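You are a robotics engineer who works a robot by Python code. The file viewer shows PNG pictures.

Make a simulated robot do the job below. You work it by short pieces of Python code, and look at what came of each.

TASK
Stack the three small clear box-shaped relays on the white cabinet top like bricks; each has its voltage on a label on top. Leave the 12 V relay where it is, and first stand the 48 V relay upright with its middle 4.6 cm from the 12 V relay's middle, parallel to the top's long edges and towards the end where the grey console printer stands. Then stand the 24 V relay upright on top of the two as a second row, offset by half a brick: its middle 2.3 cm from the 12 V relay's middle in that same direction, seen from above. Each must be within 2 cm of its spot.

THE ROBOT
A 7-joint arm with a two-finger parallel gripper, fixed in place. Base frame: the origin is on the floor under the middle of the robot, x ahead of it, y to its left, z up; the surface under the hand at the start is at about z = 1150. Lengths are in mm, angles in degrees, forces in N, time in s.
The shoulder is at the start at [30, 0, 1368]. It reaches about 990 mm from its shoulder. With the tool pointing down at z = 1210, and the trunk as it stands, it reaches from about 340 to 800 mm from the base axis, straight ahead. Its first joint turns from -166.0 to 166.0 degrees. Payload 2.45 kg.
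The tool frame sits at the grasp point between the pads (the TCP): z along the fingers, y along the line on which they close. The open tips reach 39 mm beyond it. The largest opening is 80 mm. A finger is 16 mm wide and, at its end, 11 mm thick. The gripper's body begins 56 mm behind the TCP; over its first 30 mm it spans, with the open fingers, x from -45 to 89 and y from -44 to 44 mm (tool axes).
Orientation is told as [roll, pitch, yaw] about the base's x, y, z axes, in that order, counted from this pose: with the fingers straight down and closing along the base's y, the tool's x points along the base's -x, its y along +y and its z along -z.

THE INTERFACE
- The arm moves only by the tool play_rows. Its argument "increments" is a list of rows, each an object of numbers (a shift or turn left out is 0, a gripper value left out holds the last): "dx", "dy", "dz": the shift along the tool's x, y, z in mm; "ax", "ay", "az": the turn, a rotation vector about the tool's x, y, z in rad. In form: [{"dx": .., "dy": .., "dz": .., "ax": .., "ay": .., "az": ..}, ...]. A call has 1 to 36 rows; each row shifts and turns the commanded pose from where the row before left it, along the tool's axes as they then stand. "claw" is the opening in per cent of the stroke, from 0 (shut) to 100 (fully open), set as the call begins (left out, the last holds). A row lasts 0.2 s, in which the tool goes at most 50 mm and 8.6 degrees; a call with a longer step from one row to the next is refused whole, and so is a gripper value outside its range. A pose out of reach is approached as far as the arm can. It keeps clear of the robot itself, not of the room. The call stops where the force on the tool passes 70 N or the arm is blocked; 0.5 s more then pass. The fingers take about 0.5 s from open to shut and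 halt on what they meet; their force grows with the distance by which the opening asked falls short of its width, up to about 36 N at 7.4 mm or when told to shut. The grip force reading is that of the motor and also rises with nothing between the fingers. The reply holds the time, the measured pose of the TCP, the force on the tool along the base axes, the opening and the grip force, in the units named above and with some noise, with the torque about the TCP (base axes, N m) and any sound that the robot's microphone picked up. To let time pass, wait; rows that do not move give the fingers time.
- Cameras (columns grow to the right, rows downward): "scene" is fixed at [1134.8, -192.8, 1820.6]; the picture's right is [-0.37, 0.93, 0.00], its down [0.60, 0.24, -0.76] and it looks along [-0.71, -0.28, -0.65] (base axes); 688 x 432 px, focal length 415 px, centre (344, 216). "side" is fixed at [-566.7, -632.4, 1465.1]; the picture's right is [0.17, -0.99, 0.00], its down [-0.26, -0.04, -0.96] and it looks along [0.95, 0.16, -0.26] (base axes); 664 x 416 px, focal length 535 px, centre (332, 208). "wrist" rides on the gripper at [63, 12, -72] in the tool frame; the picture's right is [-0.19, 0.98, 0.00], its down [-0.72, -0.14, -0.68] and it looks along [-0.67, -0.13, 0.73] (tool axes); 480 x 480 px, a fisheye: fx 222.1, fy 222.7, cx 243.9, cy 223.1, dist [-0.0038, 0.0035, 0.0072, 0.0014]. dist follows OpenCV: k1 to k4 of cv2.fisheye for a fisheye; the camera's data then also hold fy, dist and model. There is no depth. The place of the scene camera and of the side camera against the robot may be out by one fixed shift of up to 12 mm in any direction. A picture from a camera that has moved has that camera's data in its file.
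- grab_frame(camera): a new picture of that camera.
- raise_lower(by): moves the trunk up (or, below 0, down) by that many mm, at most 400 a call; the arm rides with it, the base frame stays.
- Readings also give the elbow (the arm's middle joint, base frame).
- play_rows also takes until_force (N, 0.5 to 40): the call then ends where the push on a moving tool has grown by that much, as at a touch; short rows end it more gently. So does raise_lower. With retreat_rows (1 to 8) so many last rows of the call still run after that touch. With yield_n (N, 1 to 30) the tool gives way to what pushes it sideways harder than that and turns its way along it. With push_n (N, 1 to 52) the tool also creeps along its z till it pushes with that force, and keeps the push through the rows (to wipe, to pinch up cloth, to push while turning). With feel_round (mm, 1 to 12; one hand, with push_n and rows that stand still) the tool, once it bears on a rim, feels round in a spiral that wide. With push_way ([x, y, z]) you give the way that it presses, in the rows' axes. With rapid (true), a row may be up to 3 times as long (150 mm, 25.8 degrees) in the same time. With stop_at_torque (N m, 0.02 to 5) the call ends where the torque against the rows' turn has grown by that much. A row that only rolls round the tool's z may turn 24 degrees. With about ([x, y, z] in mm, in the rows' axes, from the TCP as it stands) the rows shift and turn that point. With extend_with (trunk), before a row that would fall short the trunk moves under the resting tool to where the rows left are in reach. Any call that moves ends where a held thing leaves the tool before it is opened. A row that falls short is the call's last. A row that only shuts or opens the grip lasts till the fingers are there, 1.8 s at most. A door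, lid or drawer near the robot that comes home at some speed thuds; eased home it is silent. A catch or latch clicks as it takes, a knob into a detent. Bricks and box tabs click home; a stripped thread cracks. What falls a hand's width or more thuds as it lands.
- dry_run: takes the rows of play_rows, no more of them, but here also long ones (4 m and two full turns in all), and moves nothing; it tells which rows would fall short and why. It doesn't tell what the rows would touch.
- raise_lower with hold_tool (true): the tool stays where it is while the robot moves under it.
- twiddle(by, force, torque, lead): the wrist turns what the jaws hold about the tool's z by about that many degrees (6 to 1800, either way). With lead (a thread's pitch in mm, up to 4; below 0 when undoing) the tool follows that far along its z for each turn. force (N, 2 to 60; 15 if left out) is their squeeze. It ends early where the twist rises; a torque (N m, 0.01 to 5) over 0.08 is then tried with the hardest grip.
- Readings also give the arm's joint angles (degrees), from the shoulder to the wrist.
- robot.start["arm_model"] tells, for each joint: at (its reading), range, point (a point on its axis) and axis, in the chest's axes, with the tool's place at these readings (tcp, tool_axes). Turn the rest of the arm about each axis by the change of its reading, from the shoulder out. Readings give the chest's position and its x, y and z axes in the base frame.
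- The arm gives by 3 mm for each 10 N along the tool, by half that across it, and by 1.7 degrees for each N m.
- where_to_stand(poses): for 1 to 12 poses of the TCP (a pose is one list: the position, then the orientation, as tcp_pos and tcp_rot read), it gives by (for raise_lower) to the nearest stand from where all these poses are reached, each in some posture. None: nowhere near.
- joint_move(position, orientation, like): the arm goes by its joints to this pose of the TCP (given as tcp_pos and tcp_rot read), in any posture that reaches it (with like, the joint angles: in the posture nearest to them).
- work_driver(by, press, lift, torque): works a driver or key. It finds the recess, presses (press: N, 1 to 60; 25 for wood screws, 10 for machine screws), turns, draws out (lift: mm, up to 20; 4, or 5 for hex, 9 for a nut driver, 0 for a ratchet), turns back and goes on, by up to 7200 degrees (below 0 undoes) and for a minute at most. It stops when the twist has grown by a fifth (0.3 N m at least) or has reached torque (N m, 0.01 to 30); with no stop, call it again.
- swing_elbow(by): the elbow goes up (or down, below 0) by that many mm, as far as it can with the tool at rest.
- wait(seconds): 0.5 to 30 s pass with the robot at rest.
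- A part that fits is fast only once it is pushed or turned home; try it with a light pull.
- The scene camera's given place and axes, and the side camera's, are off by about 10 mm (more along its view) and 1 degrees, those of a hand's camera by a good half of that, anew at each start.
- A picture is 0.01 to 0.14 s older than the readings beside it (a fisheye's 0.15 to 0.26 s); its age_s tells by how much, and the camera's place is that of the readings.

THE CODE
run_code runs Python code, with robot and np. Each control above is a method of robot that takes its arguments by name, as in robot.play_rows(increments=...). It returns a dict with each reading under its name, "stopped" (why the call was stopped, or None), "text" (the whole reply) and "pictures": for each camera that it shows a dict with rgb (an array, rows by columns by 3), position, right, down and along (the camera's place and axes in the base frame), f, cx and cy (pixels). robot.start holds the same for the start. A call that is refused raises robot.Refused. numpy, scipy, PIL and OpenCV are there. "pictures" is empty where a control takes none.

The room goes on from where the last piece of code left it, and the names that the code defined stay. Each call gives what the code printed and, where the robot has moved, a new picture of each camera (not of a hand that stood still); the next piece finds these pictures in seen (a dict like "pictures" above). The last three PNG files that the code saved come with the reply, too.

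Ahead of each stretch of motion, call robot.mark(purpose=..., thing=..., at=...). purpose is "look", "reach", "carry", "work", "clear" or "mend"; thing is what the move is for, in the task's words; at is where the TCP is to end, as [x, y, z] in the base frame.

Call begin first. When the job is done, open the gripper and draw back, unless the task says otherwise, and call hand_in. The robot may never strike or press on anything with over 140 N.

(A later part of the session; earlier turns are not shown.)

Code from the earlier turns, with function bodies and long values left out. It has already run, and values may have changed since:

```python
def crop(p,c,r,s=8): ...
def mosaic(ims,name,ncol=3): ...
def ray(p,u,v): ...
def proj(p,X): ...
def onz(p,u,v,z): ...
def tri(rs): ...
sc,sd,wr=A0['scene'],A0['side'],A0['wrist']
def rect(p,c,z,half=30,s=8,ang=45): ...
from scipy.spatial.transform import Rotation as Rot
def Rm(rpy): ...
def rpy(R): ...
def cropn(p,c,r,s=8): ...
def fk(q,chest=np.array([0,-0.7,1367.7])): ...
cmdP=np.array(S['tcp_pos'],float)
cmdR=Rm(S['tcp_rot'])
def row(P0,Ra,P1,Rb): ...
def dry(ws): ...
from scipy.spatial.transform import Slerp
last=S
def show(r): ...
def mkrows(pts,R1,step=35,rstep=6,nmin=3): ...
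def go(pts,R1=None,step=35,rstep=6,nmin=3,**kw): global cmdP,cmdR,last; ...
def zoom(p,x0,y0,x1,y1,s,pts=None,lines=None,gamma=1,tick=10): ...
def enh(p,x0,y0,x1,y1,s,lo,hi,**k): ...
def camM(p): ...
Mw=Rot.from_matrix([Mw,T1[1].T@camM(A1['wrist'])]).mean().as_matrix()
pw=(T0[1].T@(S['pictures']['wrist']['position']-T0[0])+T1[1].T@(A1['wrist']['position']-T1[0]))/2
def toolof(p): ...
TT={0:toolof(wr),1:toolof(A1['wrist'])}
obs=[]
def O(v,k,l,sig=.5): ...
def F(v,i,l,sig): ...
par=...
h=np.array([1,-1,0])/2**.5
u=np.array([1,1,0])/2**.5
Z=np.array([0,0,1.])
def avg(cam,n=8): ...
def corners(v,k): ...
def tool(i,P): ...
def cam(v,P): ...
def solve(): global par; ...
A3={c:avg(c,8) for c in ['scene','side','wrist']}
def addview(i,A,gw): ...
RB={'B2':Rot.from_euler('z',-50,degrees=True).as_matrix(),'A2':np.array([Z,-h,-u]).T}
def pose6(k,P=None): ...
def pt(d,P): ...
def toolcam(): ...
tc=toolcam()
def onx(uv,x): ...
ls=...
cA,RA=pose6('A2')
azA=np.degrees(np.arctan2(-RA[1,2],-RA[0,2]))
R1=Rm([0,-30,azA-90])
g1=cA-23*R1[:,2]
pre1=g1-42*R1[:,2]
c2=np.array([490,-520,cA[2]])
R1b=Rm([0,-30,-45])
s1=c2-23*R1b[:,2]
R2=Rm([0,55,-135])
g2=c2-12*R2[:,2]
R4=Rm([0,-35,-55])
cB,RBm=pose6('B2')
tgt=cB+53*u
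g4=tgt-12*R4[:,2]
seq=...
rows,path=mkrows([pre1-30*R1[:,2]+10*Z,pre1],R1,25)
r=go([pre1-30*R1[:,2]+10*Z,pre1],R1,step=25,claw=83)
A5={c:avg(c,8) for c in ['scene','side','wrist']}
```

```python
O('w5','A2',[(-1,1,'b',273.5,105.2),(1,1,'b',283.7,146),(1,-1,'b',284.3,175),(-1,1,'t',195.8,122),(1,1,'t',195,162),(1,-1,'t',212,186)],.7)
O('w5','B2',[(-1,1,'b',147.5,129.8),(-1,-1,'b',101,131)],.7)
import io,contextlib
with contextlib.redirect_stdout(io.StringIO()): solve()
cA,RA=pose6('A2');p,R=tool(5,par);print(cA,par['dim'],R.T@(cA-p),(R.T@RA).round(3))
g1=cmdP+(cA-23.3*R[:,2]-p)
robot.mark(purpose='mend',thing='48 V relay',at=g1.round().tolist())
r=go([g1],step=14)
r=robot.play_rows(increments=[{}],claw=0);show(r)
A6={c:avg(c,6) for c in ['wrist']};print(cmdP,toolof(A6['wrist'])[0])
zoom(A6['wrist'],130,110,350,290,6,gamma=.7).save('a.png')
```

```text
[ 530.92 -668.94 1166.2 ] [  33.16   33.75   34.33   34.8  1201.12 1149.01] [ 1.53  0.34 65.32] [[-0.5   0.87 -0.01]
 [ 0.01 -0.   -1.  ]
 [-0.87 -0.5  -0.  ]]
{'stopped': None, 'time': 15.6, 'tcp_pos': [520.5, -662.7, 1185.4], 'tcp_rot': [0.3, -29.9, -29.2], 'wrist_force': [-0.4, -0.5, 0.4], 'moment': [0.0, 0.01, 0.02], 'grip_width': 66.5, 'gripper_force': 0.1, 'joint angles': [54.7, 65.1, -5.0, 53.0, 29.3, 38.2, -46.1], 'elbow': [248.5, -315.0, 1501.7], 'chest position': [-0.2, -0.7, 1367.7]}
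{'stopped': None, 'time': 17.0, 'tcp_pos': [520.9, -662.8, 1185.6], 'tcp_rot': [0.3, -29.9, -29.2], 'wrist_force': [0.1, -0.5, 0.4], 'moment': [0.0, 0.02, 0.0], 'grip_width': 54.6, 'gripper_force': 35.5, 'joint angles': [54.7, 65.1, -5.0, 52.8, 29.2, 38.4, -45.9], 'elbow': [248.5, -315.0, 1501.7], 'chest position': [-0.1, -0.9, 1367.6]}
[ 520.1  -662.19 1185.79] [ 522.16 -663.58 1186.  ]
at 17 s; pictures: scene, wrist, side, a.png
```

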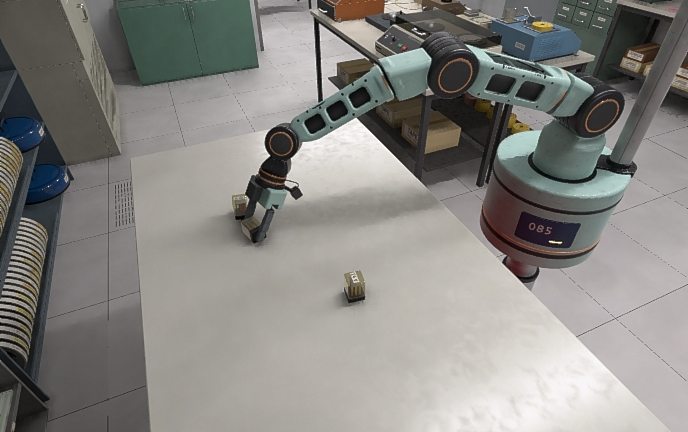

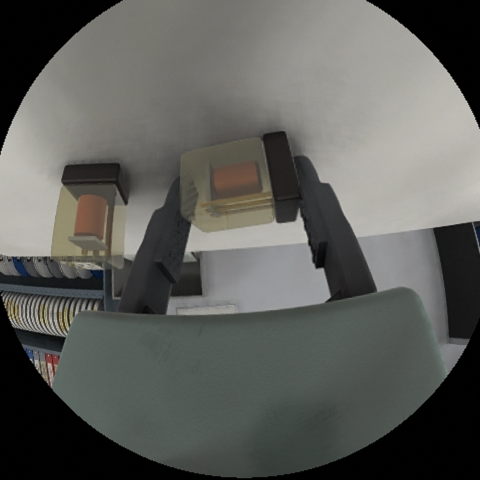

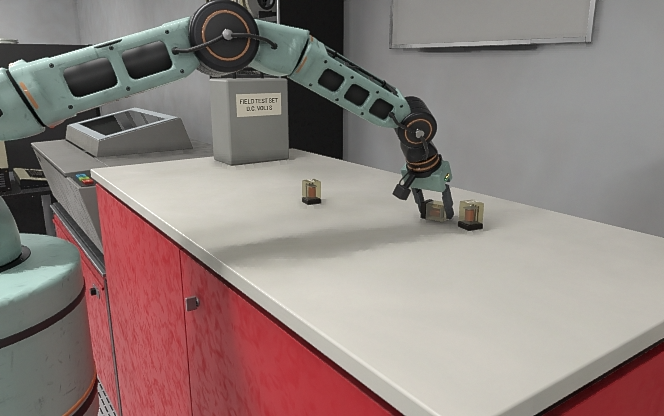

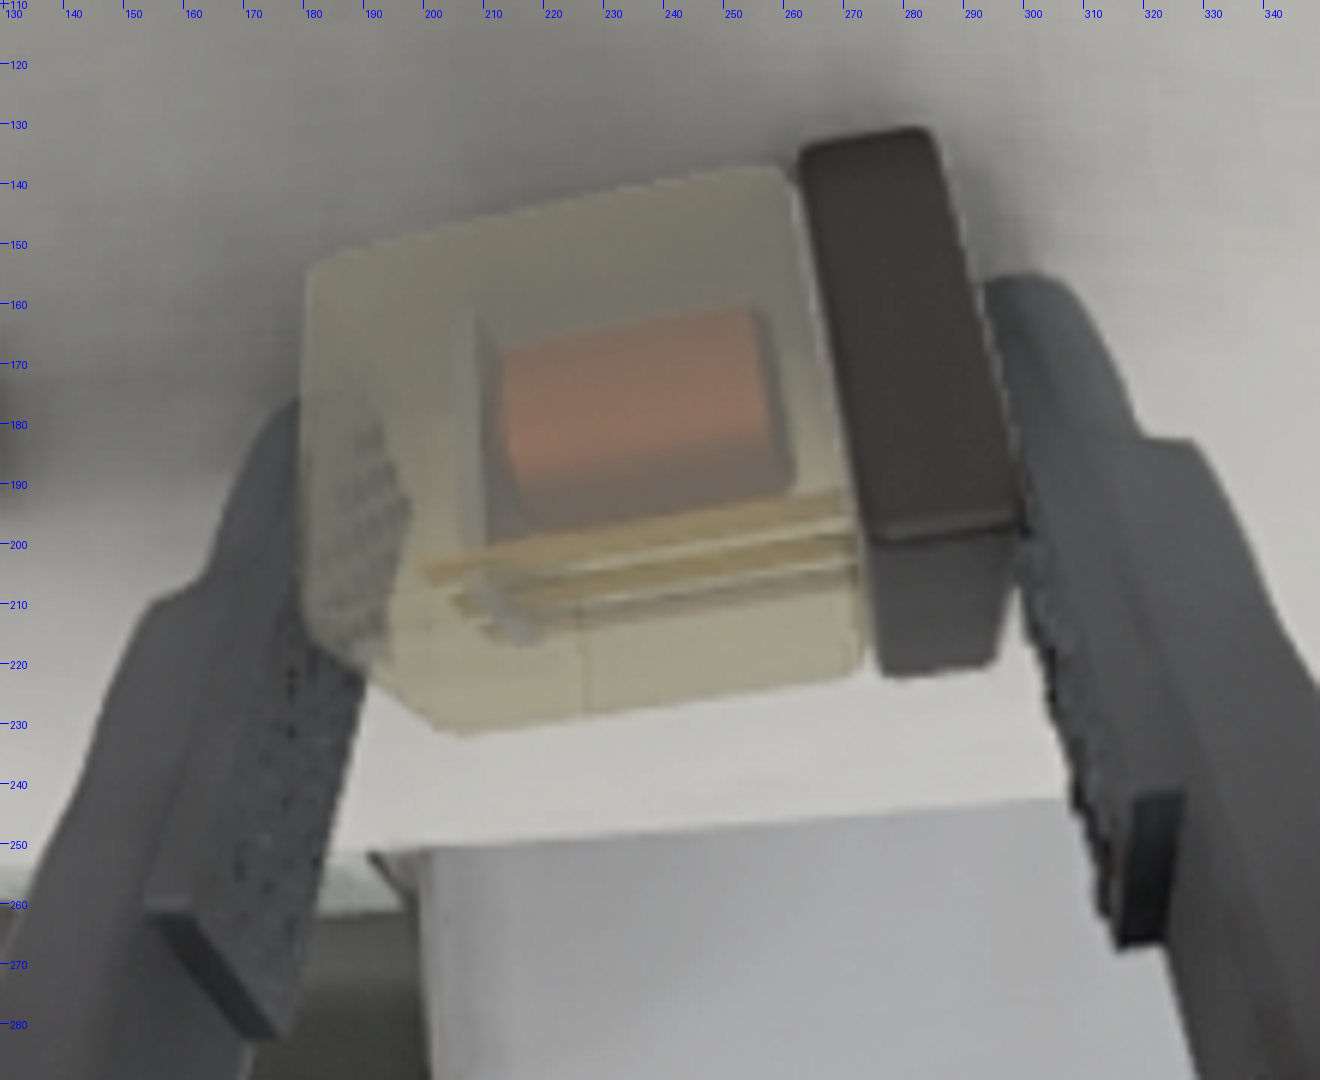

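```python
s1=np.array([490,-520,0])-23.3*R1b[:,2];s1[2]=cmdP[2]+0.3
robot.mark(purpose='mend',thing='48 V relay',at=s1.round().tolist())
r=go([cmdP+22*Z-10*h,s1+22*Z,s1],R1b,step=20)
A7={c:avg(c,6) for c in ['wrist','side']};print(cmdP,toolof(A7['wrist'])[0])
zoom(A7['wrist'],130,110,350,290,6,gamma=.7).save('a.png')
```

```text
{'stopped': None, 'time': 20.1, 'tcp_pos': [483.0, -513.1, 1186.4], 'tcp_rot': [0.0, -30.1, -45.0], 'wrist_force': [-0.3, 0.0, -0.2], 'moment': [0.0, 0.04, 0.01], 'grip_width': 54.6, 'gripper_force': 35.9, 'joint angles': [44.5, 45.0, -6.6, 95.9, 34.8, 10.9, -35.5], 'elbow': [248.8, -226.9, 1624.7], 'chest position': [0.0, -0.9, 1367.6]}
[ 481.76 -511.76 1186.09] [ 482.15 -513.45 1185.7 ]
at 20 s; pictures: scene, wrist, side, a.png
```

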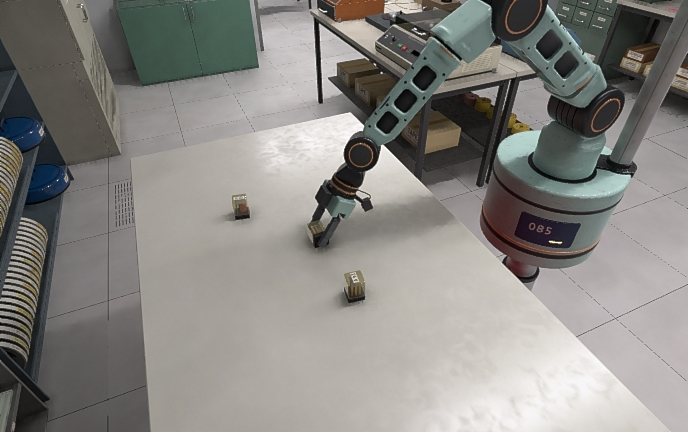

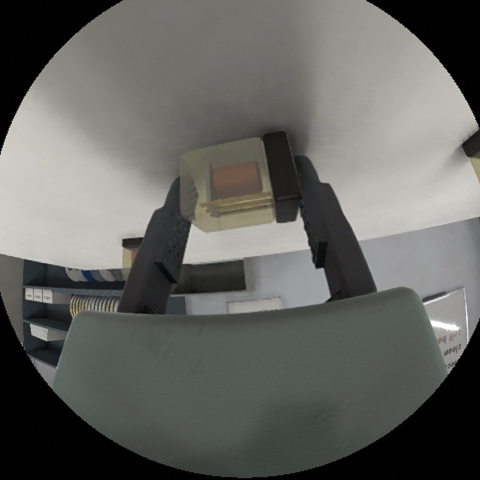

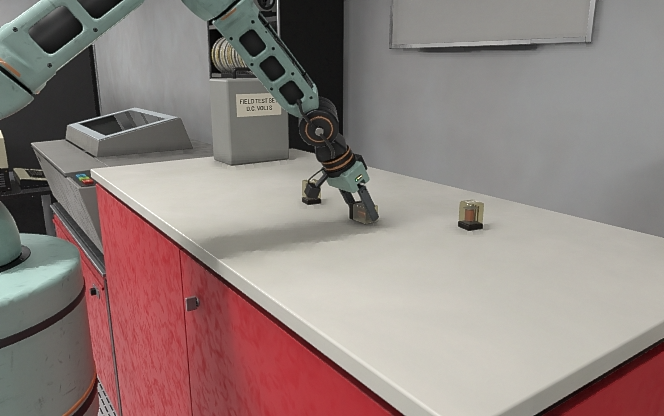

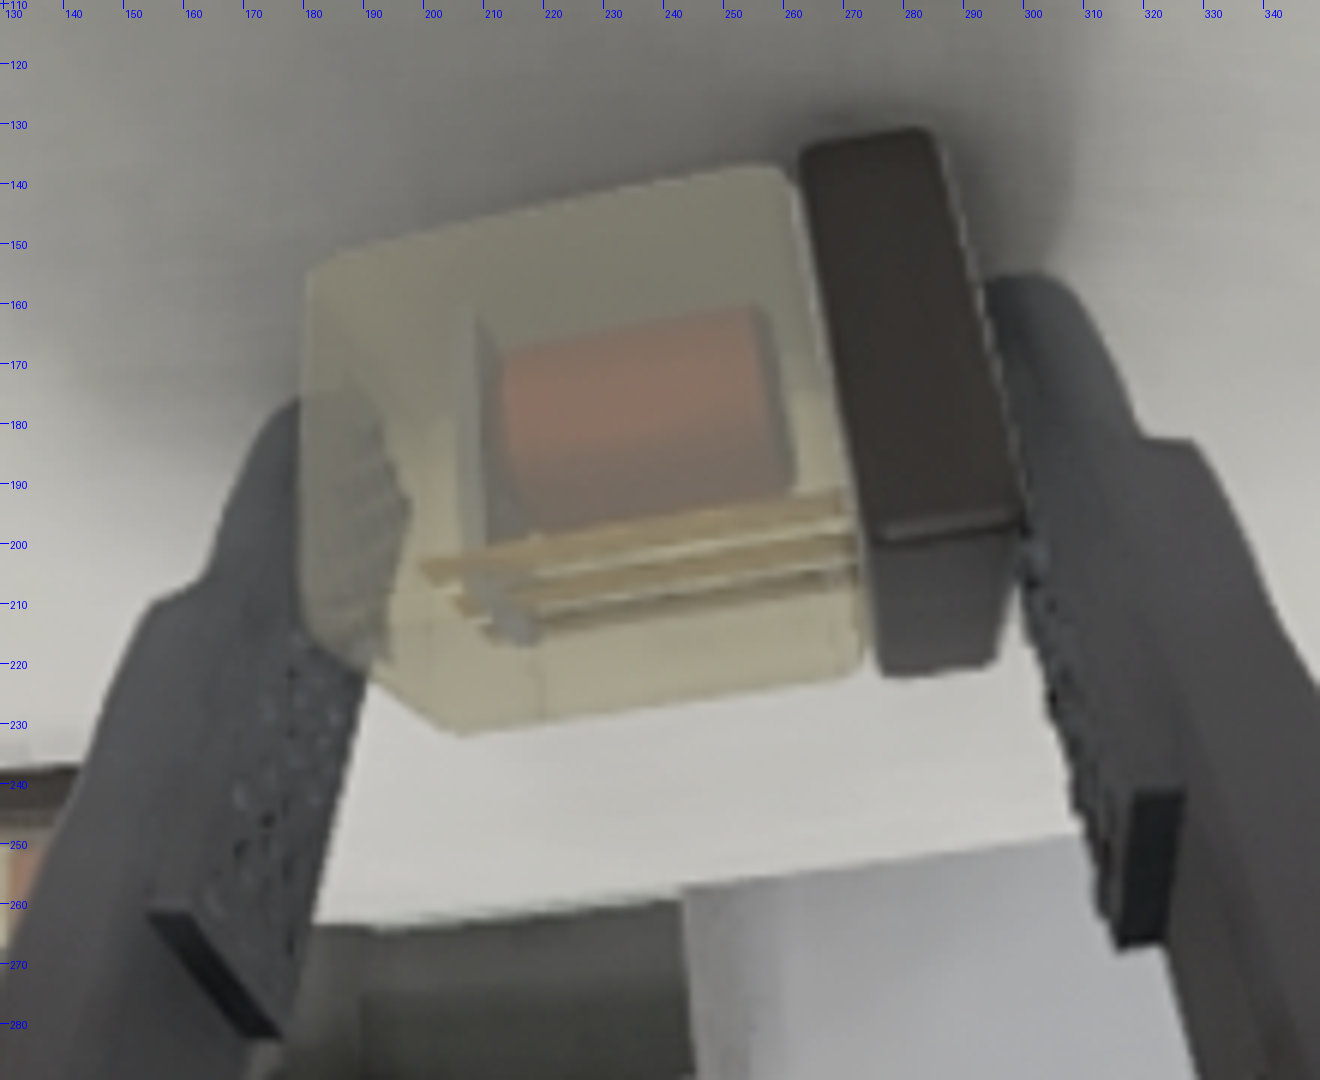

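```python
from math import comb
def mk2(pts,R1,N,w=(0,1)):
    P=np.array([cmdP]+[np.array(p,float) for p in pts]);n=len(P)-1
    t=np.linspace(0,1,N+1)[1:];ss=lambda x:3*x**2-2*x**3
    tt=.5*t+.5*ss(t)
    C=sum(comb(n,i)*((1-tt)**(n-i)*tt**i)[:,None]*P[i] for i in range(n+1))
    x=np.clip((t-w[0])/(w[1]-w[0]),0,1);x=np.clip(.3*x+.7*ss(x),0,1)
    Rs=Slerp([0,1],Rot.from_matrix([cmdR,R1]))(x).as_matrix()
    rows=[];p0,r0=cmdP,cmdR
    for p,r in zip(C,Rs):rows.append(row(p0,r0,p,r));p0,r0=p,r
    return rows,C,Rs
def lowest(C,Rs,gw):
    tz=39-.63*(80-gw)/2
    f=np.array([[x,y*(gw/2+11),tz] for x in(-8,8) for y in(-1,1)]);b=np.array([[x,y,-56] for x in(-45,89) for y in(-44,44)])
    return np.array([[(p+f@R.T)[:,2].min(),(p+b@R.T)[:,2].min()] for p,R in zip(C,Rs)])
def play(rows,C,Rs,**kw):
    global cmdP,cmdR,last
    d=robot.dry_run(increments=rows)['text']
    if 'every row is in reach' not in d:
        print('NOT MOVED',d);return None
    r=robot.play_rows(increments=rows,**kw);last=r;show(r)
    if r['stopped']:
        print(r['text']);cmdP=np.array(r['tcp_pos'],float);cmdR=Rm(r['tcp_rot'])
    else: cmdP=C[-1].copy();cmdR=Rs[-1]
    return r
def steps(rows):return max(np.linalg.norm([r['dx'],r['dy'],r['dz']]) for r in rows),np.degrees(max(np.linalg.norm([r['ax'],r['ay'],r['az']]) for r in rows))
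c2=np.array([490.8,-521.3,1166.5]);g2=c2-12*R2[:,2];pre2=g2+42*Z-25*u
m=mk2([cmdP-70*cmdR[:,2],cmdP+75*Z-15*h,pre2+25*Z-5*u,pre2],R2,24,(.17,1))
lo=lowest(m[1],m[2],63);print(np.c_[m[1],lo].round(),steps(m[0]),robot.dry_run(increments=m[0])['text'])
```

```text
[[ 480. -510. 1192. 1158. 1196.]
 [ 477. -507. 1198. 1165. 1202.]
 [ 475. -505. 1205. 1171. 1209.]
 [ 473. -503. 1211. 1178. 1215.]
 [ 471. -502. 1218. 1184. 1223.]
 [ 469. -501. 1224. 1188. 1232.]
 [ 468. -501. 1230. 1192. 1241.]
 [ 467. -502. 1235. 1195. 1250.]
 [ 467. -503. 1239. 1197. 1259.]
 [ 466. -506. 1242. 1199. 1267.]
 [ 466. -509. 1244. 1200. 1276.]
 [ 466. -513. 1245. 1200. 1285.]
 [ 466. -517. 1245. 1199. 1280.]
 [ 466. -522. 1244. 1198. 1273.]
 [ 466. -527. 1242. 1196. 1265.]
 [ 465. -531. 1240. 1195. 1257.]
 [ 465. -535. 1237. 1194. 1249.]
 [ 465. -539. 1234. 1193. 1241.]
 [ 465. -542. 1230. 1192. 1234.]
 [ 465. -544. 1227. 1192. 1228.]
 [ 465. -545. 1224. 1191. 1222.]
 [ 466. -546. 1220. 1191. 1218.]
 [ 466. -546. 1218. 1190. 1214.]
 [ 466. -546. 1215. 1190. 1211.]] (np.float64(7.39504345638365), np.float64(7.9214613242425)) every row is in reach
at 20 s; pictures: scene, wrist, side
```

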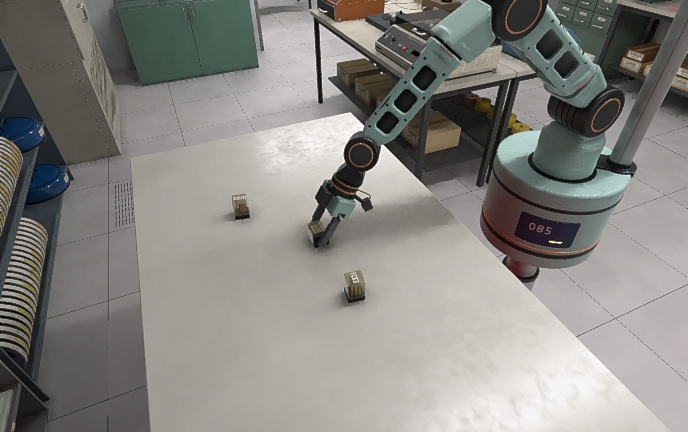

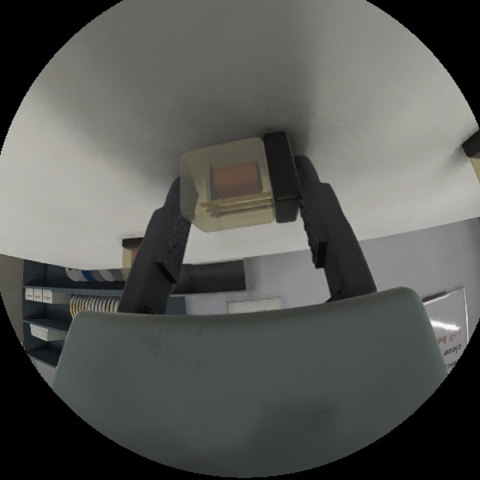

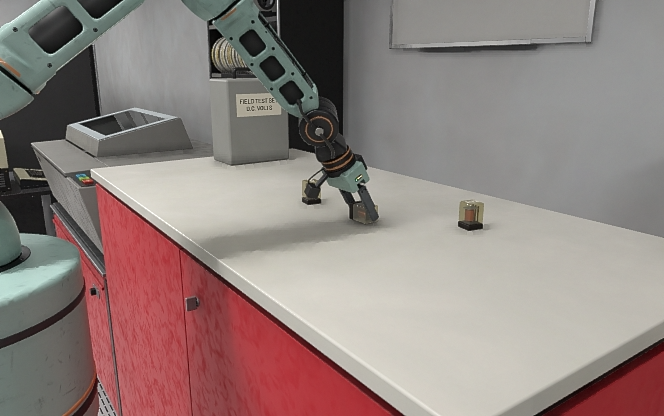

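```python
robot.mark(purpose='mend',thing='48 V relay',at=g2.round().tolist())
r=robot.play_rows(increments=[{}],claw=80);show(r)
m=mk2([cmdP-95*cmdR[:,2],cmdP+90*Z-15*h,pre2+30*Z-5*u,pre2],R2,24,(.17,1))
print(lowest(m[1],m[2],64)[:,0].round())
r=play(*m)
A8={c:avg(c,8) for c in ['scene','side','wrist']};addview(8,A8,r['grip_width']);print(cmdP,TT[8][0],rpy(TT[8][1]))
RB['A3']=np.array([Z,-h,-u]).T;par['A3']=np.r_[c2,0,0,0]
zoom(A8['wrist'],150,70,330,230,7,gamma=.7,pts=corners('w8','A3')).save('a.png')
```

```text
{'stopped': None, 'time': 21.3, 'tcp_pos': [482.8, -512.7, 1185.6], 'tcp_rot': [0.0, -30.1, -45.1], 'wrist_force': [0.5, 0.3, -0.6], 'moment': [0.01, -0.01, 0.03], 'grip_width': 64.1, 'gripper_force': 0.2, 'joint angles': [44.5, 45.0, -6.6, 96.0, 34.8, 10.8, -35.5], 'elbow': [248.8, -226.9, 1624.7], 'chest position': [-0.1, -0.8, 1367.6]}
[1160. 1168. 1177. 1186. 1193. 1200. 1204. 1208. 1210. 1212. 1212. 1212.
 1210. 1207. 1205. 1202. 1200. 1198. 1196. 1194. 1193. 1192. 1191. 1189.]
{'stopped': None, 'time': 26.6, 'tcp_pos': [466.9, -547.0, 1216.1], 'tcp_rot': [0.1, 55.0, -134.6], 'wrist_force': [-0.5, -0.2, -0.7], 'moment': [-0.01, 0.02, 0.0], 'grip_width': 64.1, 'gripper_force': 0.0, 'joint angles': [59.1, 68.8, -12.7, 50.9, 61.1, 92.0, 52.3], 'elbow': [223.5, -341.7, 1478.5], 'chest position': [-0.2, -0.8, 1367.7]}
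[ 466.17 -545.93 1215.38] [ 466.05 -546.9  1215.65] [   0.19   54.9  -134.6 ]
at 27 s; pictures: scene, wrist, side, a.png
```

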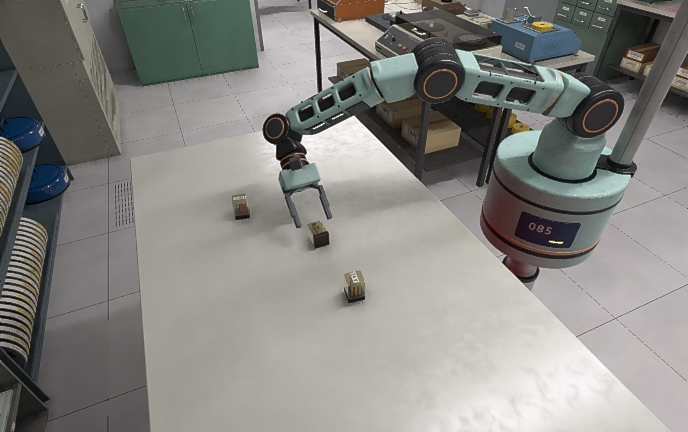

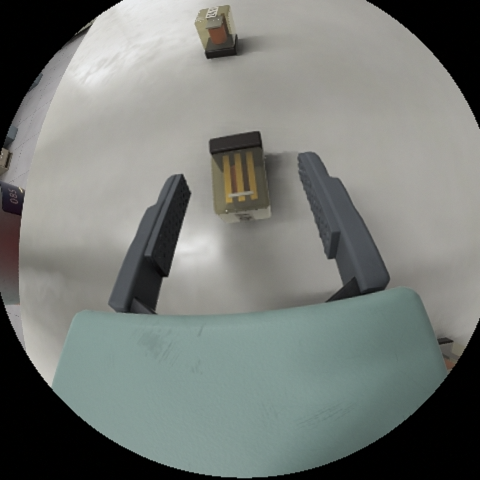

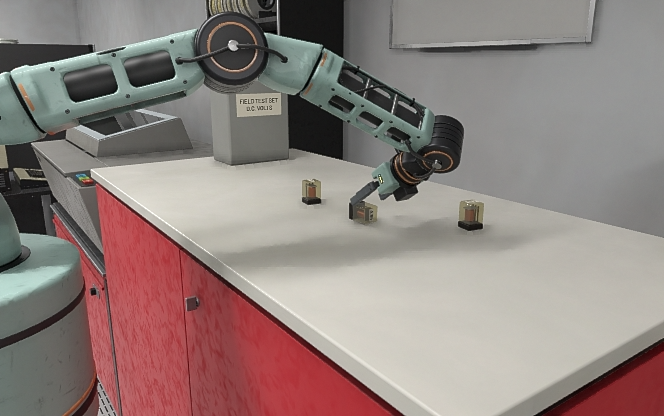

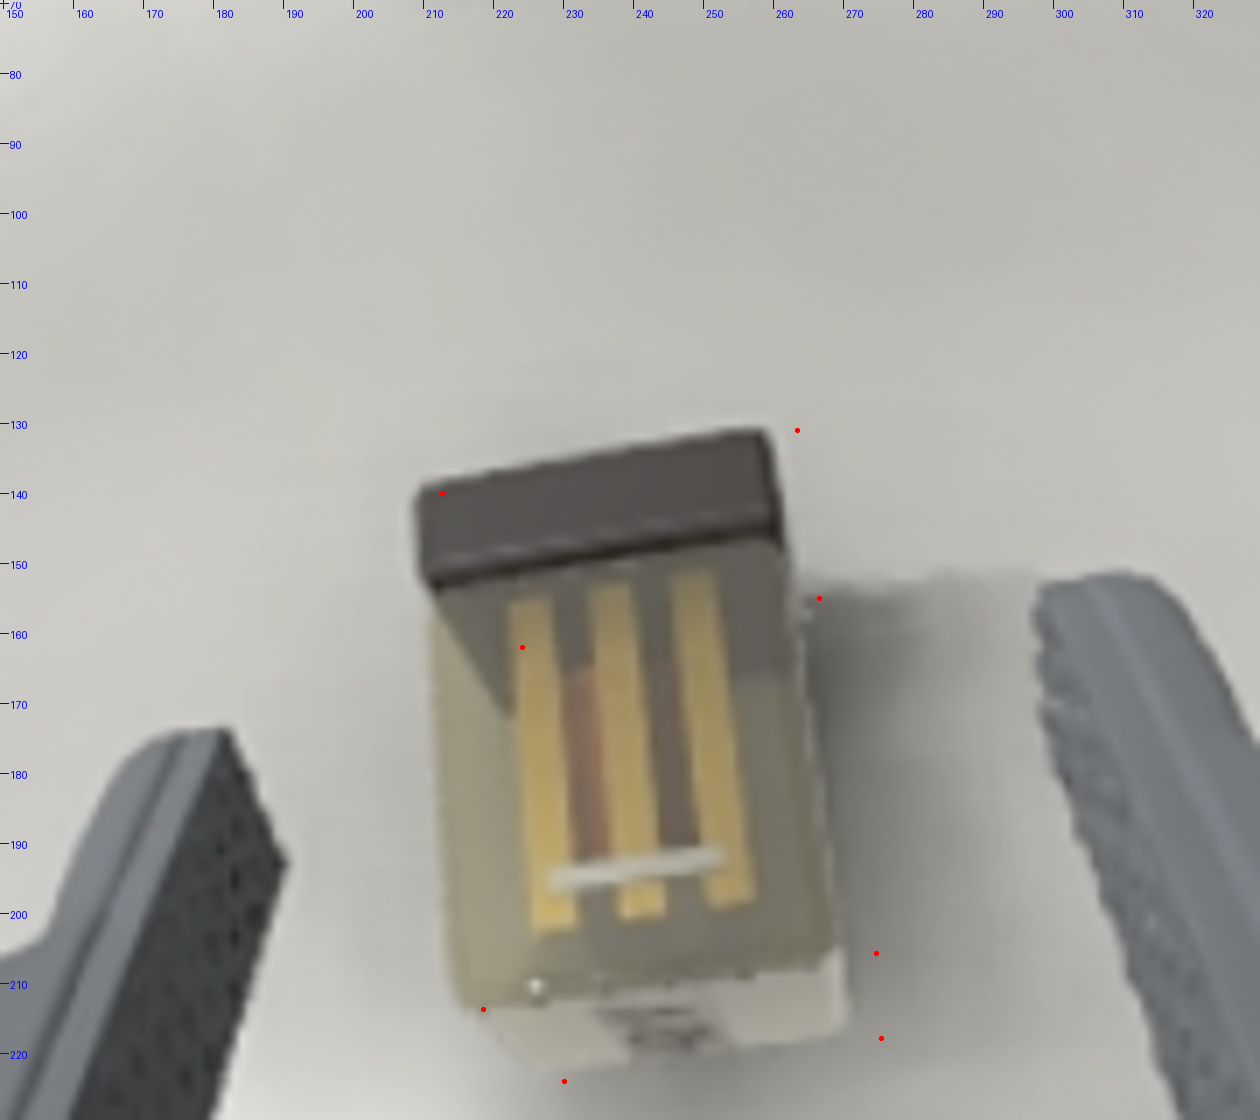

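```python
O('w8','A3',[(1,1,'b',208.7,138.7),(1,-1,'b',259.3,130),(1,1,'t',214.5,214),(1,-1,'t',270,206),(-1,1,'t',226,223.3),(-1,-1,'t',271,217)],.7)
with contextlib.redirect_stdout(io.StringIO()): solve()
cA,RA=pose6('A3');p,R=tool(8,par);print(par['A3'],par['dim'],R.T@(cA-p),(R.T@RA).round(3))
cs=cam('sd',par)
pts=[proj(cs,p+R@np.array(q)) for q in [(-45,-15,-56),(-45,15,-56),(-45,-15,-96),(-45,15,-96),(0,0,0),(0,-37,34),(0,0,-204)]]
zoom(A8['side'],335,110,495,235,8,gamma=.7,pts=pts+corners('sd','A3')).save('a.png')
mosaic([zoom(A8['wrist'],185,0,255,70,10,gamma=.7,pts=corners('w8','C')),zoom(A8['scene'],300,216,335,251,20,gamma=.7,pts=corners('sc','A3'),tick=5)],'b.png',2)
```

```text
[ 489.3  -518.91 1167.53    1.71   -0.6    -0.11] [  33.17   33.68   34.35   34.73 1201.14 1148.98] [-18.53  -3.29  57.32] [[ 0.8   0.02 -0.6 ]
 [ 0.01 -1.   -0.01]
 [-0.6  -0.   -0.8 ]]
at 27 s; pictures: a.png, b.png
```

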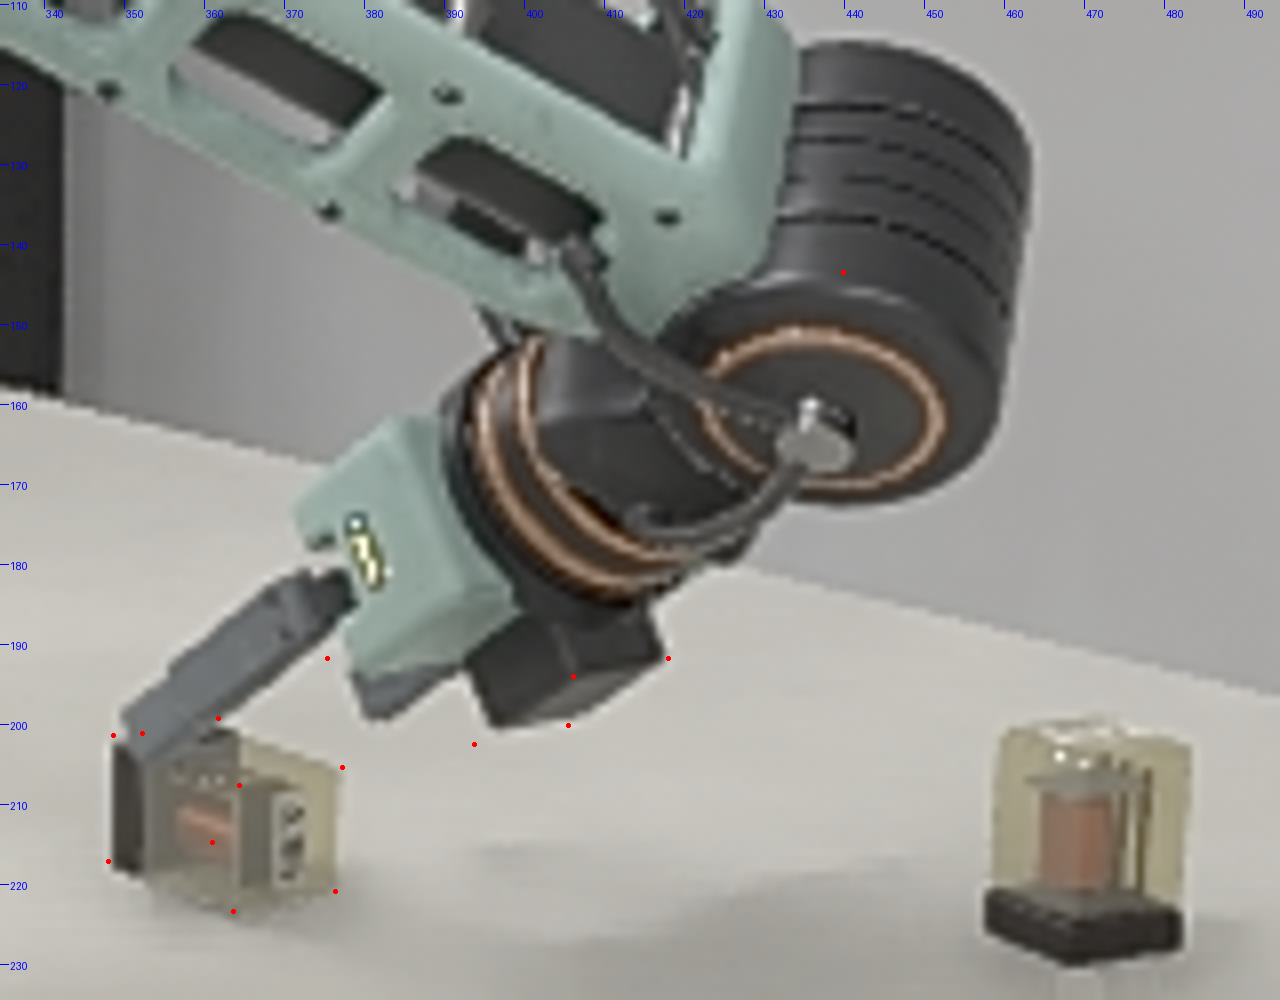

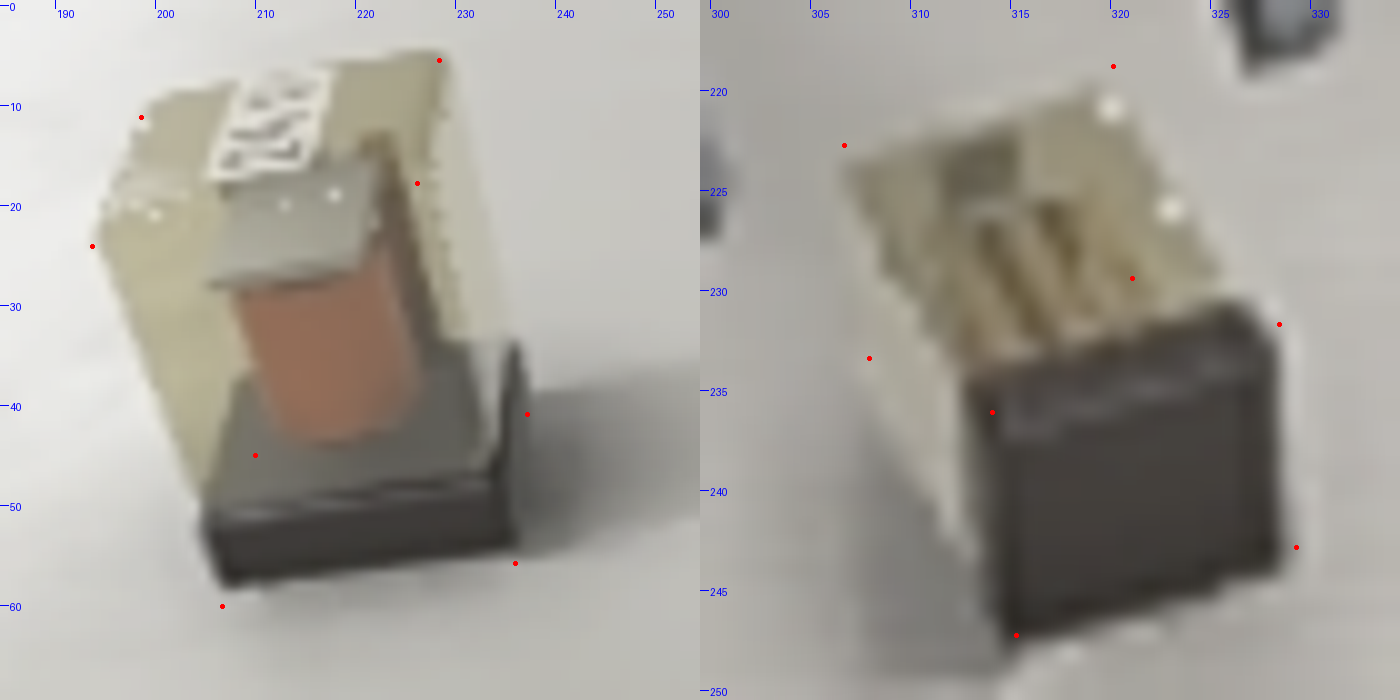

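```python
cA[2]=1166.5
g2=cmdP+(cA+2.5*R[:,0]-15*R[:,2]-p)
robot.mark(purpose='mend',thing='48 V relay',at=g2.round().tolist())
r=go([g2],step=14,claw=62)
r=robot.play_rows(increments=[{}],claw=0);show(r)
A9={c:avg(c,8) for c in ['wrist','side']};addview(9,A9,r['grip_width']);print(cmdP,TT[9][0],rpy(TT[9][1]))
zoom(A9['wrist'],150,110,330,290,6,gamma=.7,pts=corners('w9','A3')).save('a.png')
```

```text
{'stopped': None, 'time': 28.0, 'tcp_pos': [482.9, -525.9, 1176.6], 'tcp_rot': [0.0, 55.0, -135.1], 'wrist_force': [0.0, -0.2, 0.3], 'moment': [-0.01, -0.03, 0.01], 'grip_width': 49.3, 'gripper_force': 0.1, 'joint angles': [57.4, 70.0, -11.7, 54.8, 62.0, 87.4, 49.7], 'elbow': [235.9, -334.8, 1470.1], 'chest position': [-0.1, -0.9, 1367.7]}
{'stopped': None, 'time': 29.2, 'tcp_pos': [483.0, -525.9, 1176.7], 'tcp_rot': [-0.2, 55.1, -135.4], 'wrist_force': [-0.1, 0.4, 1.9], 'moment': [0.03, 0.04, 0.01], 'grip_width': 36.0, 'gripper_force': 35.7, 'joint angles': [57.4, 70.1, -11.7, 54.7, 61.9, 87.5, 49.9], 'elbow': [236.2, -336.7, 1468.0], 'chest position': [-0.2, -0.7, 1367.7]}
[ 481.78 -525.62 1176.9 ] [ 482.5  -526.08 1176.83] [  -0.04   55.02 -135.41]
at 29 s; pictures: scene, wrist, side, a.png
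```

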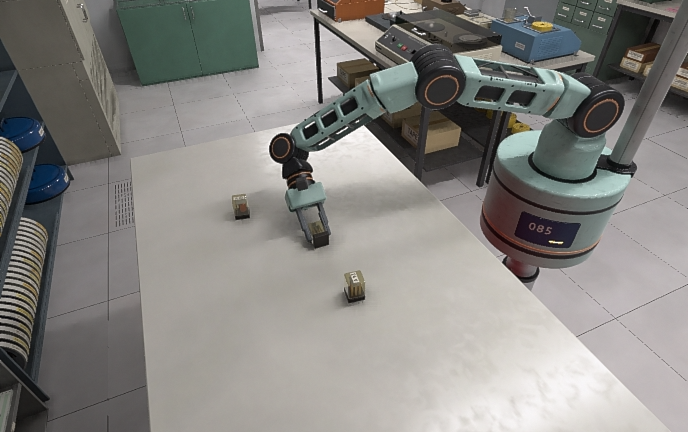

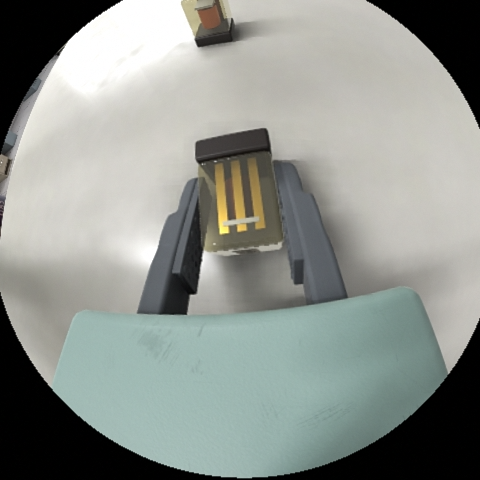

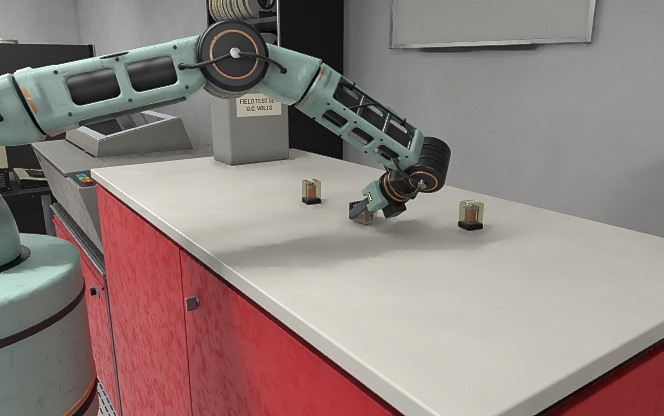

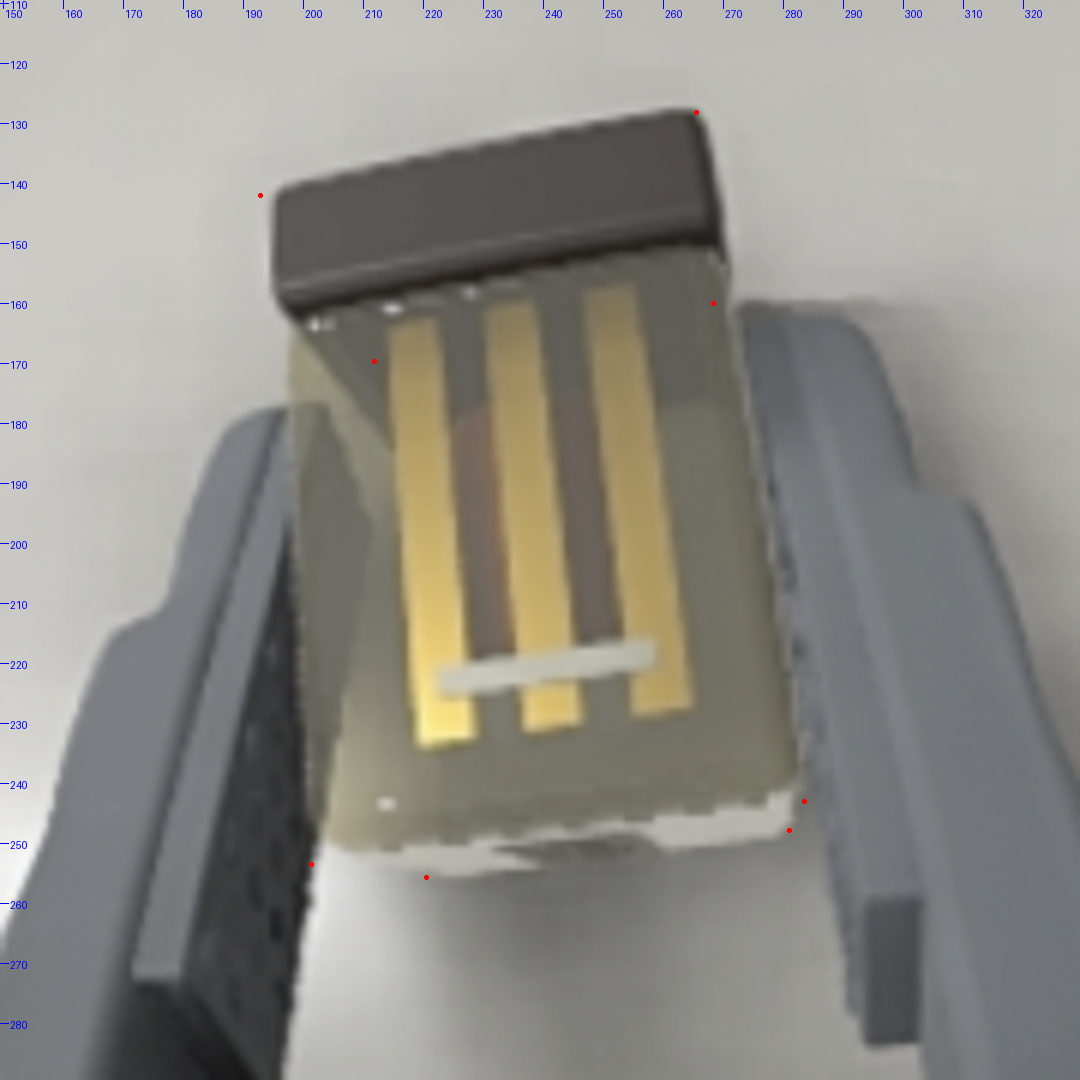

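```python
cB,RBm=pose6('B2');yB=np.degrees(np.arctan2(RBm[1,0],RBm[0,0]));print(cB,yB)
inh=np.array([-2.5,0,15.3]);Rin=R2.T@RB['A3']
R4=Rm([0,-35,-55.5]);f4=np.array([np.cos(np.radians(-55.5)),np.sin(np.radians(-55.5)),0])
tgt=np.r_[cB[:2],1175.3]+54*u;g4=tgt-R4@inh;pre4=g4-42*f4+16*Z
m=mk2([cmdP+75*Z,(cmdP+pre4)/2+55*Z,pre4-50*f4+25*Z,pre4],R4,26,(.08,.95))
box=np.array([[a*18,b*18,c*27] for a in(-1,1) for b in(-1,1) for c in(-1,1)])
lowr=np.array([(p_+(inh+box@Rin.T)@R_.T)[:,2].min() for p_,R_ in zip(m[1],m[2])])
lo=lowest(m[1],m[2],36)
print(lowr.round(),lo[:,1].round(),steps(m[0]),(R4@Rin).round(2))
if lowr[2:].min()>1158 and lo[:,1].min()>1170 and steps(m[0])[1]<8.5:
    robot.mark(purpose='carry',thing='48 V relay',at=g4.round().tolist())
    r=play(*m)
    A10={c:avg(c,8) for c in ['scene','side','wrist']};addview(10,A10,r['grip_width']);print(cmdP,TT[10][0],rpy(TT[10][1]))
    zoom(A10['wrist'],90,110,320,290,6,gamma=.7,pts=corners('w10','B2')).save('a.png')
    zoom(A10['side'],410,165,490,245,12,gamma=.8).save('b.png')
```

```text
[ 476.93 -735.99 1174.86] -55.66601378835145
[1154. 1161. 1167. 1173. 1177. 1181. 1184. 1186. 1187. 1188. 1187. 1186.
 1185. 1184. 1182. 1180. 1179. 1177. 1175. 1174. 1173. 1171. 1170. 1168.
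 1166. 1164.] [1178. 1185. 1193. 1201. 1210. 1218. 1226. 1234. 1241. 1248. 1255. 1260.
 1266. 1270. 1274. 1265. 1255. 1246. 1236. 1228. 1220. 1214. 1208. 1203.
 1199. 1197.] (np.float64(7.420514654493076), np.float64(6.807796296846828)) [[-0.57 -0.82 -0.  ]
 [ 0.82 -0.57 -0.  ]
 [ 0.   -0.    1.  ]]
{'stopped': None, 'time': 34.9, 'tcp_pos': [486.3, -655.0, 1202.1], 'tcp_rot': [0.2, -35.2, -55.7], 'wrist_force': [-0.8, 0.0, -0.9], 'moment': [0.0, -0.02, 0.0], 'grip_width': 36.0, 'gripper_force': 35.6, 'joint angles': [44.8, 57.2, -18.7, 71.2, 37.6, 21.0, -26.2], 'elbow': [275.0, -263.2, 1555.4], 'chest position': [0.1, -0.8, 1367.4]}
[ 485.19 -654.27 1202.4 ] [ 484.11 -655.99 1203.62] [  0.31 -35.11 -55.65]
at 35 s; pictures: scene, wrist, side, a.png, b.png
```

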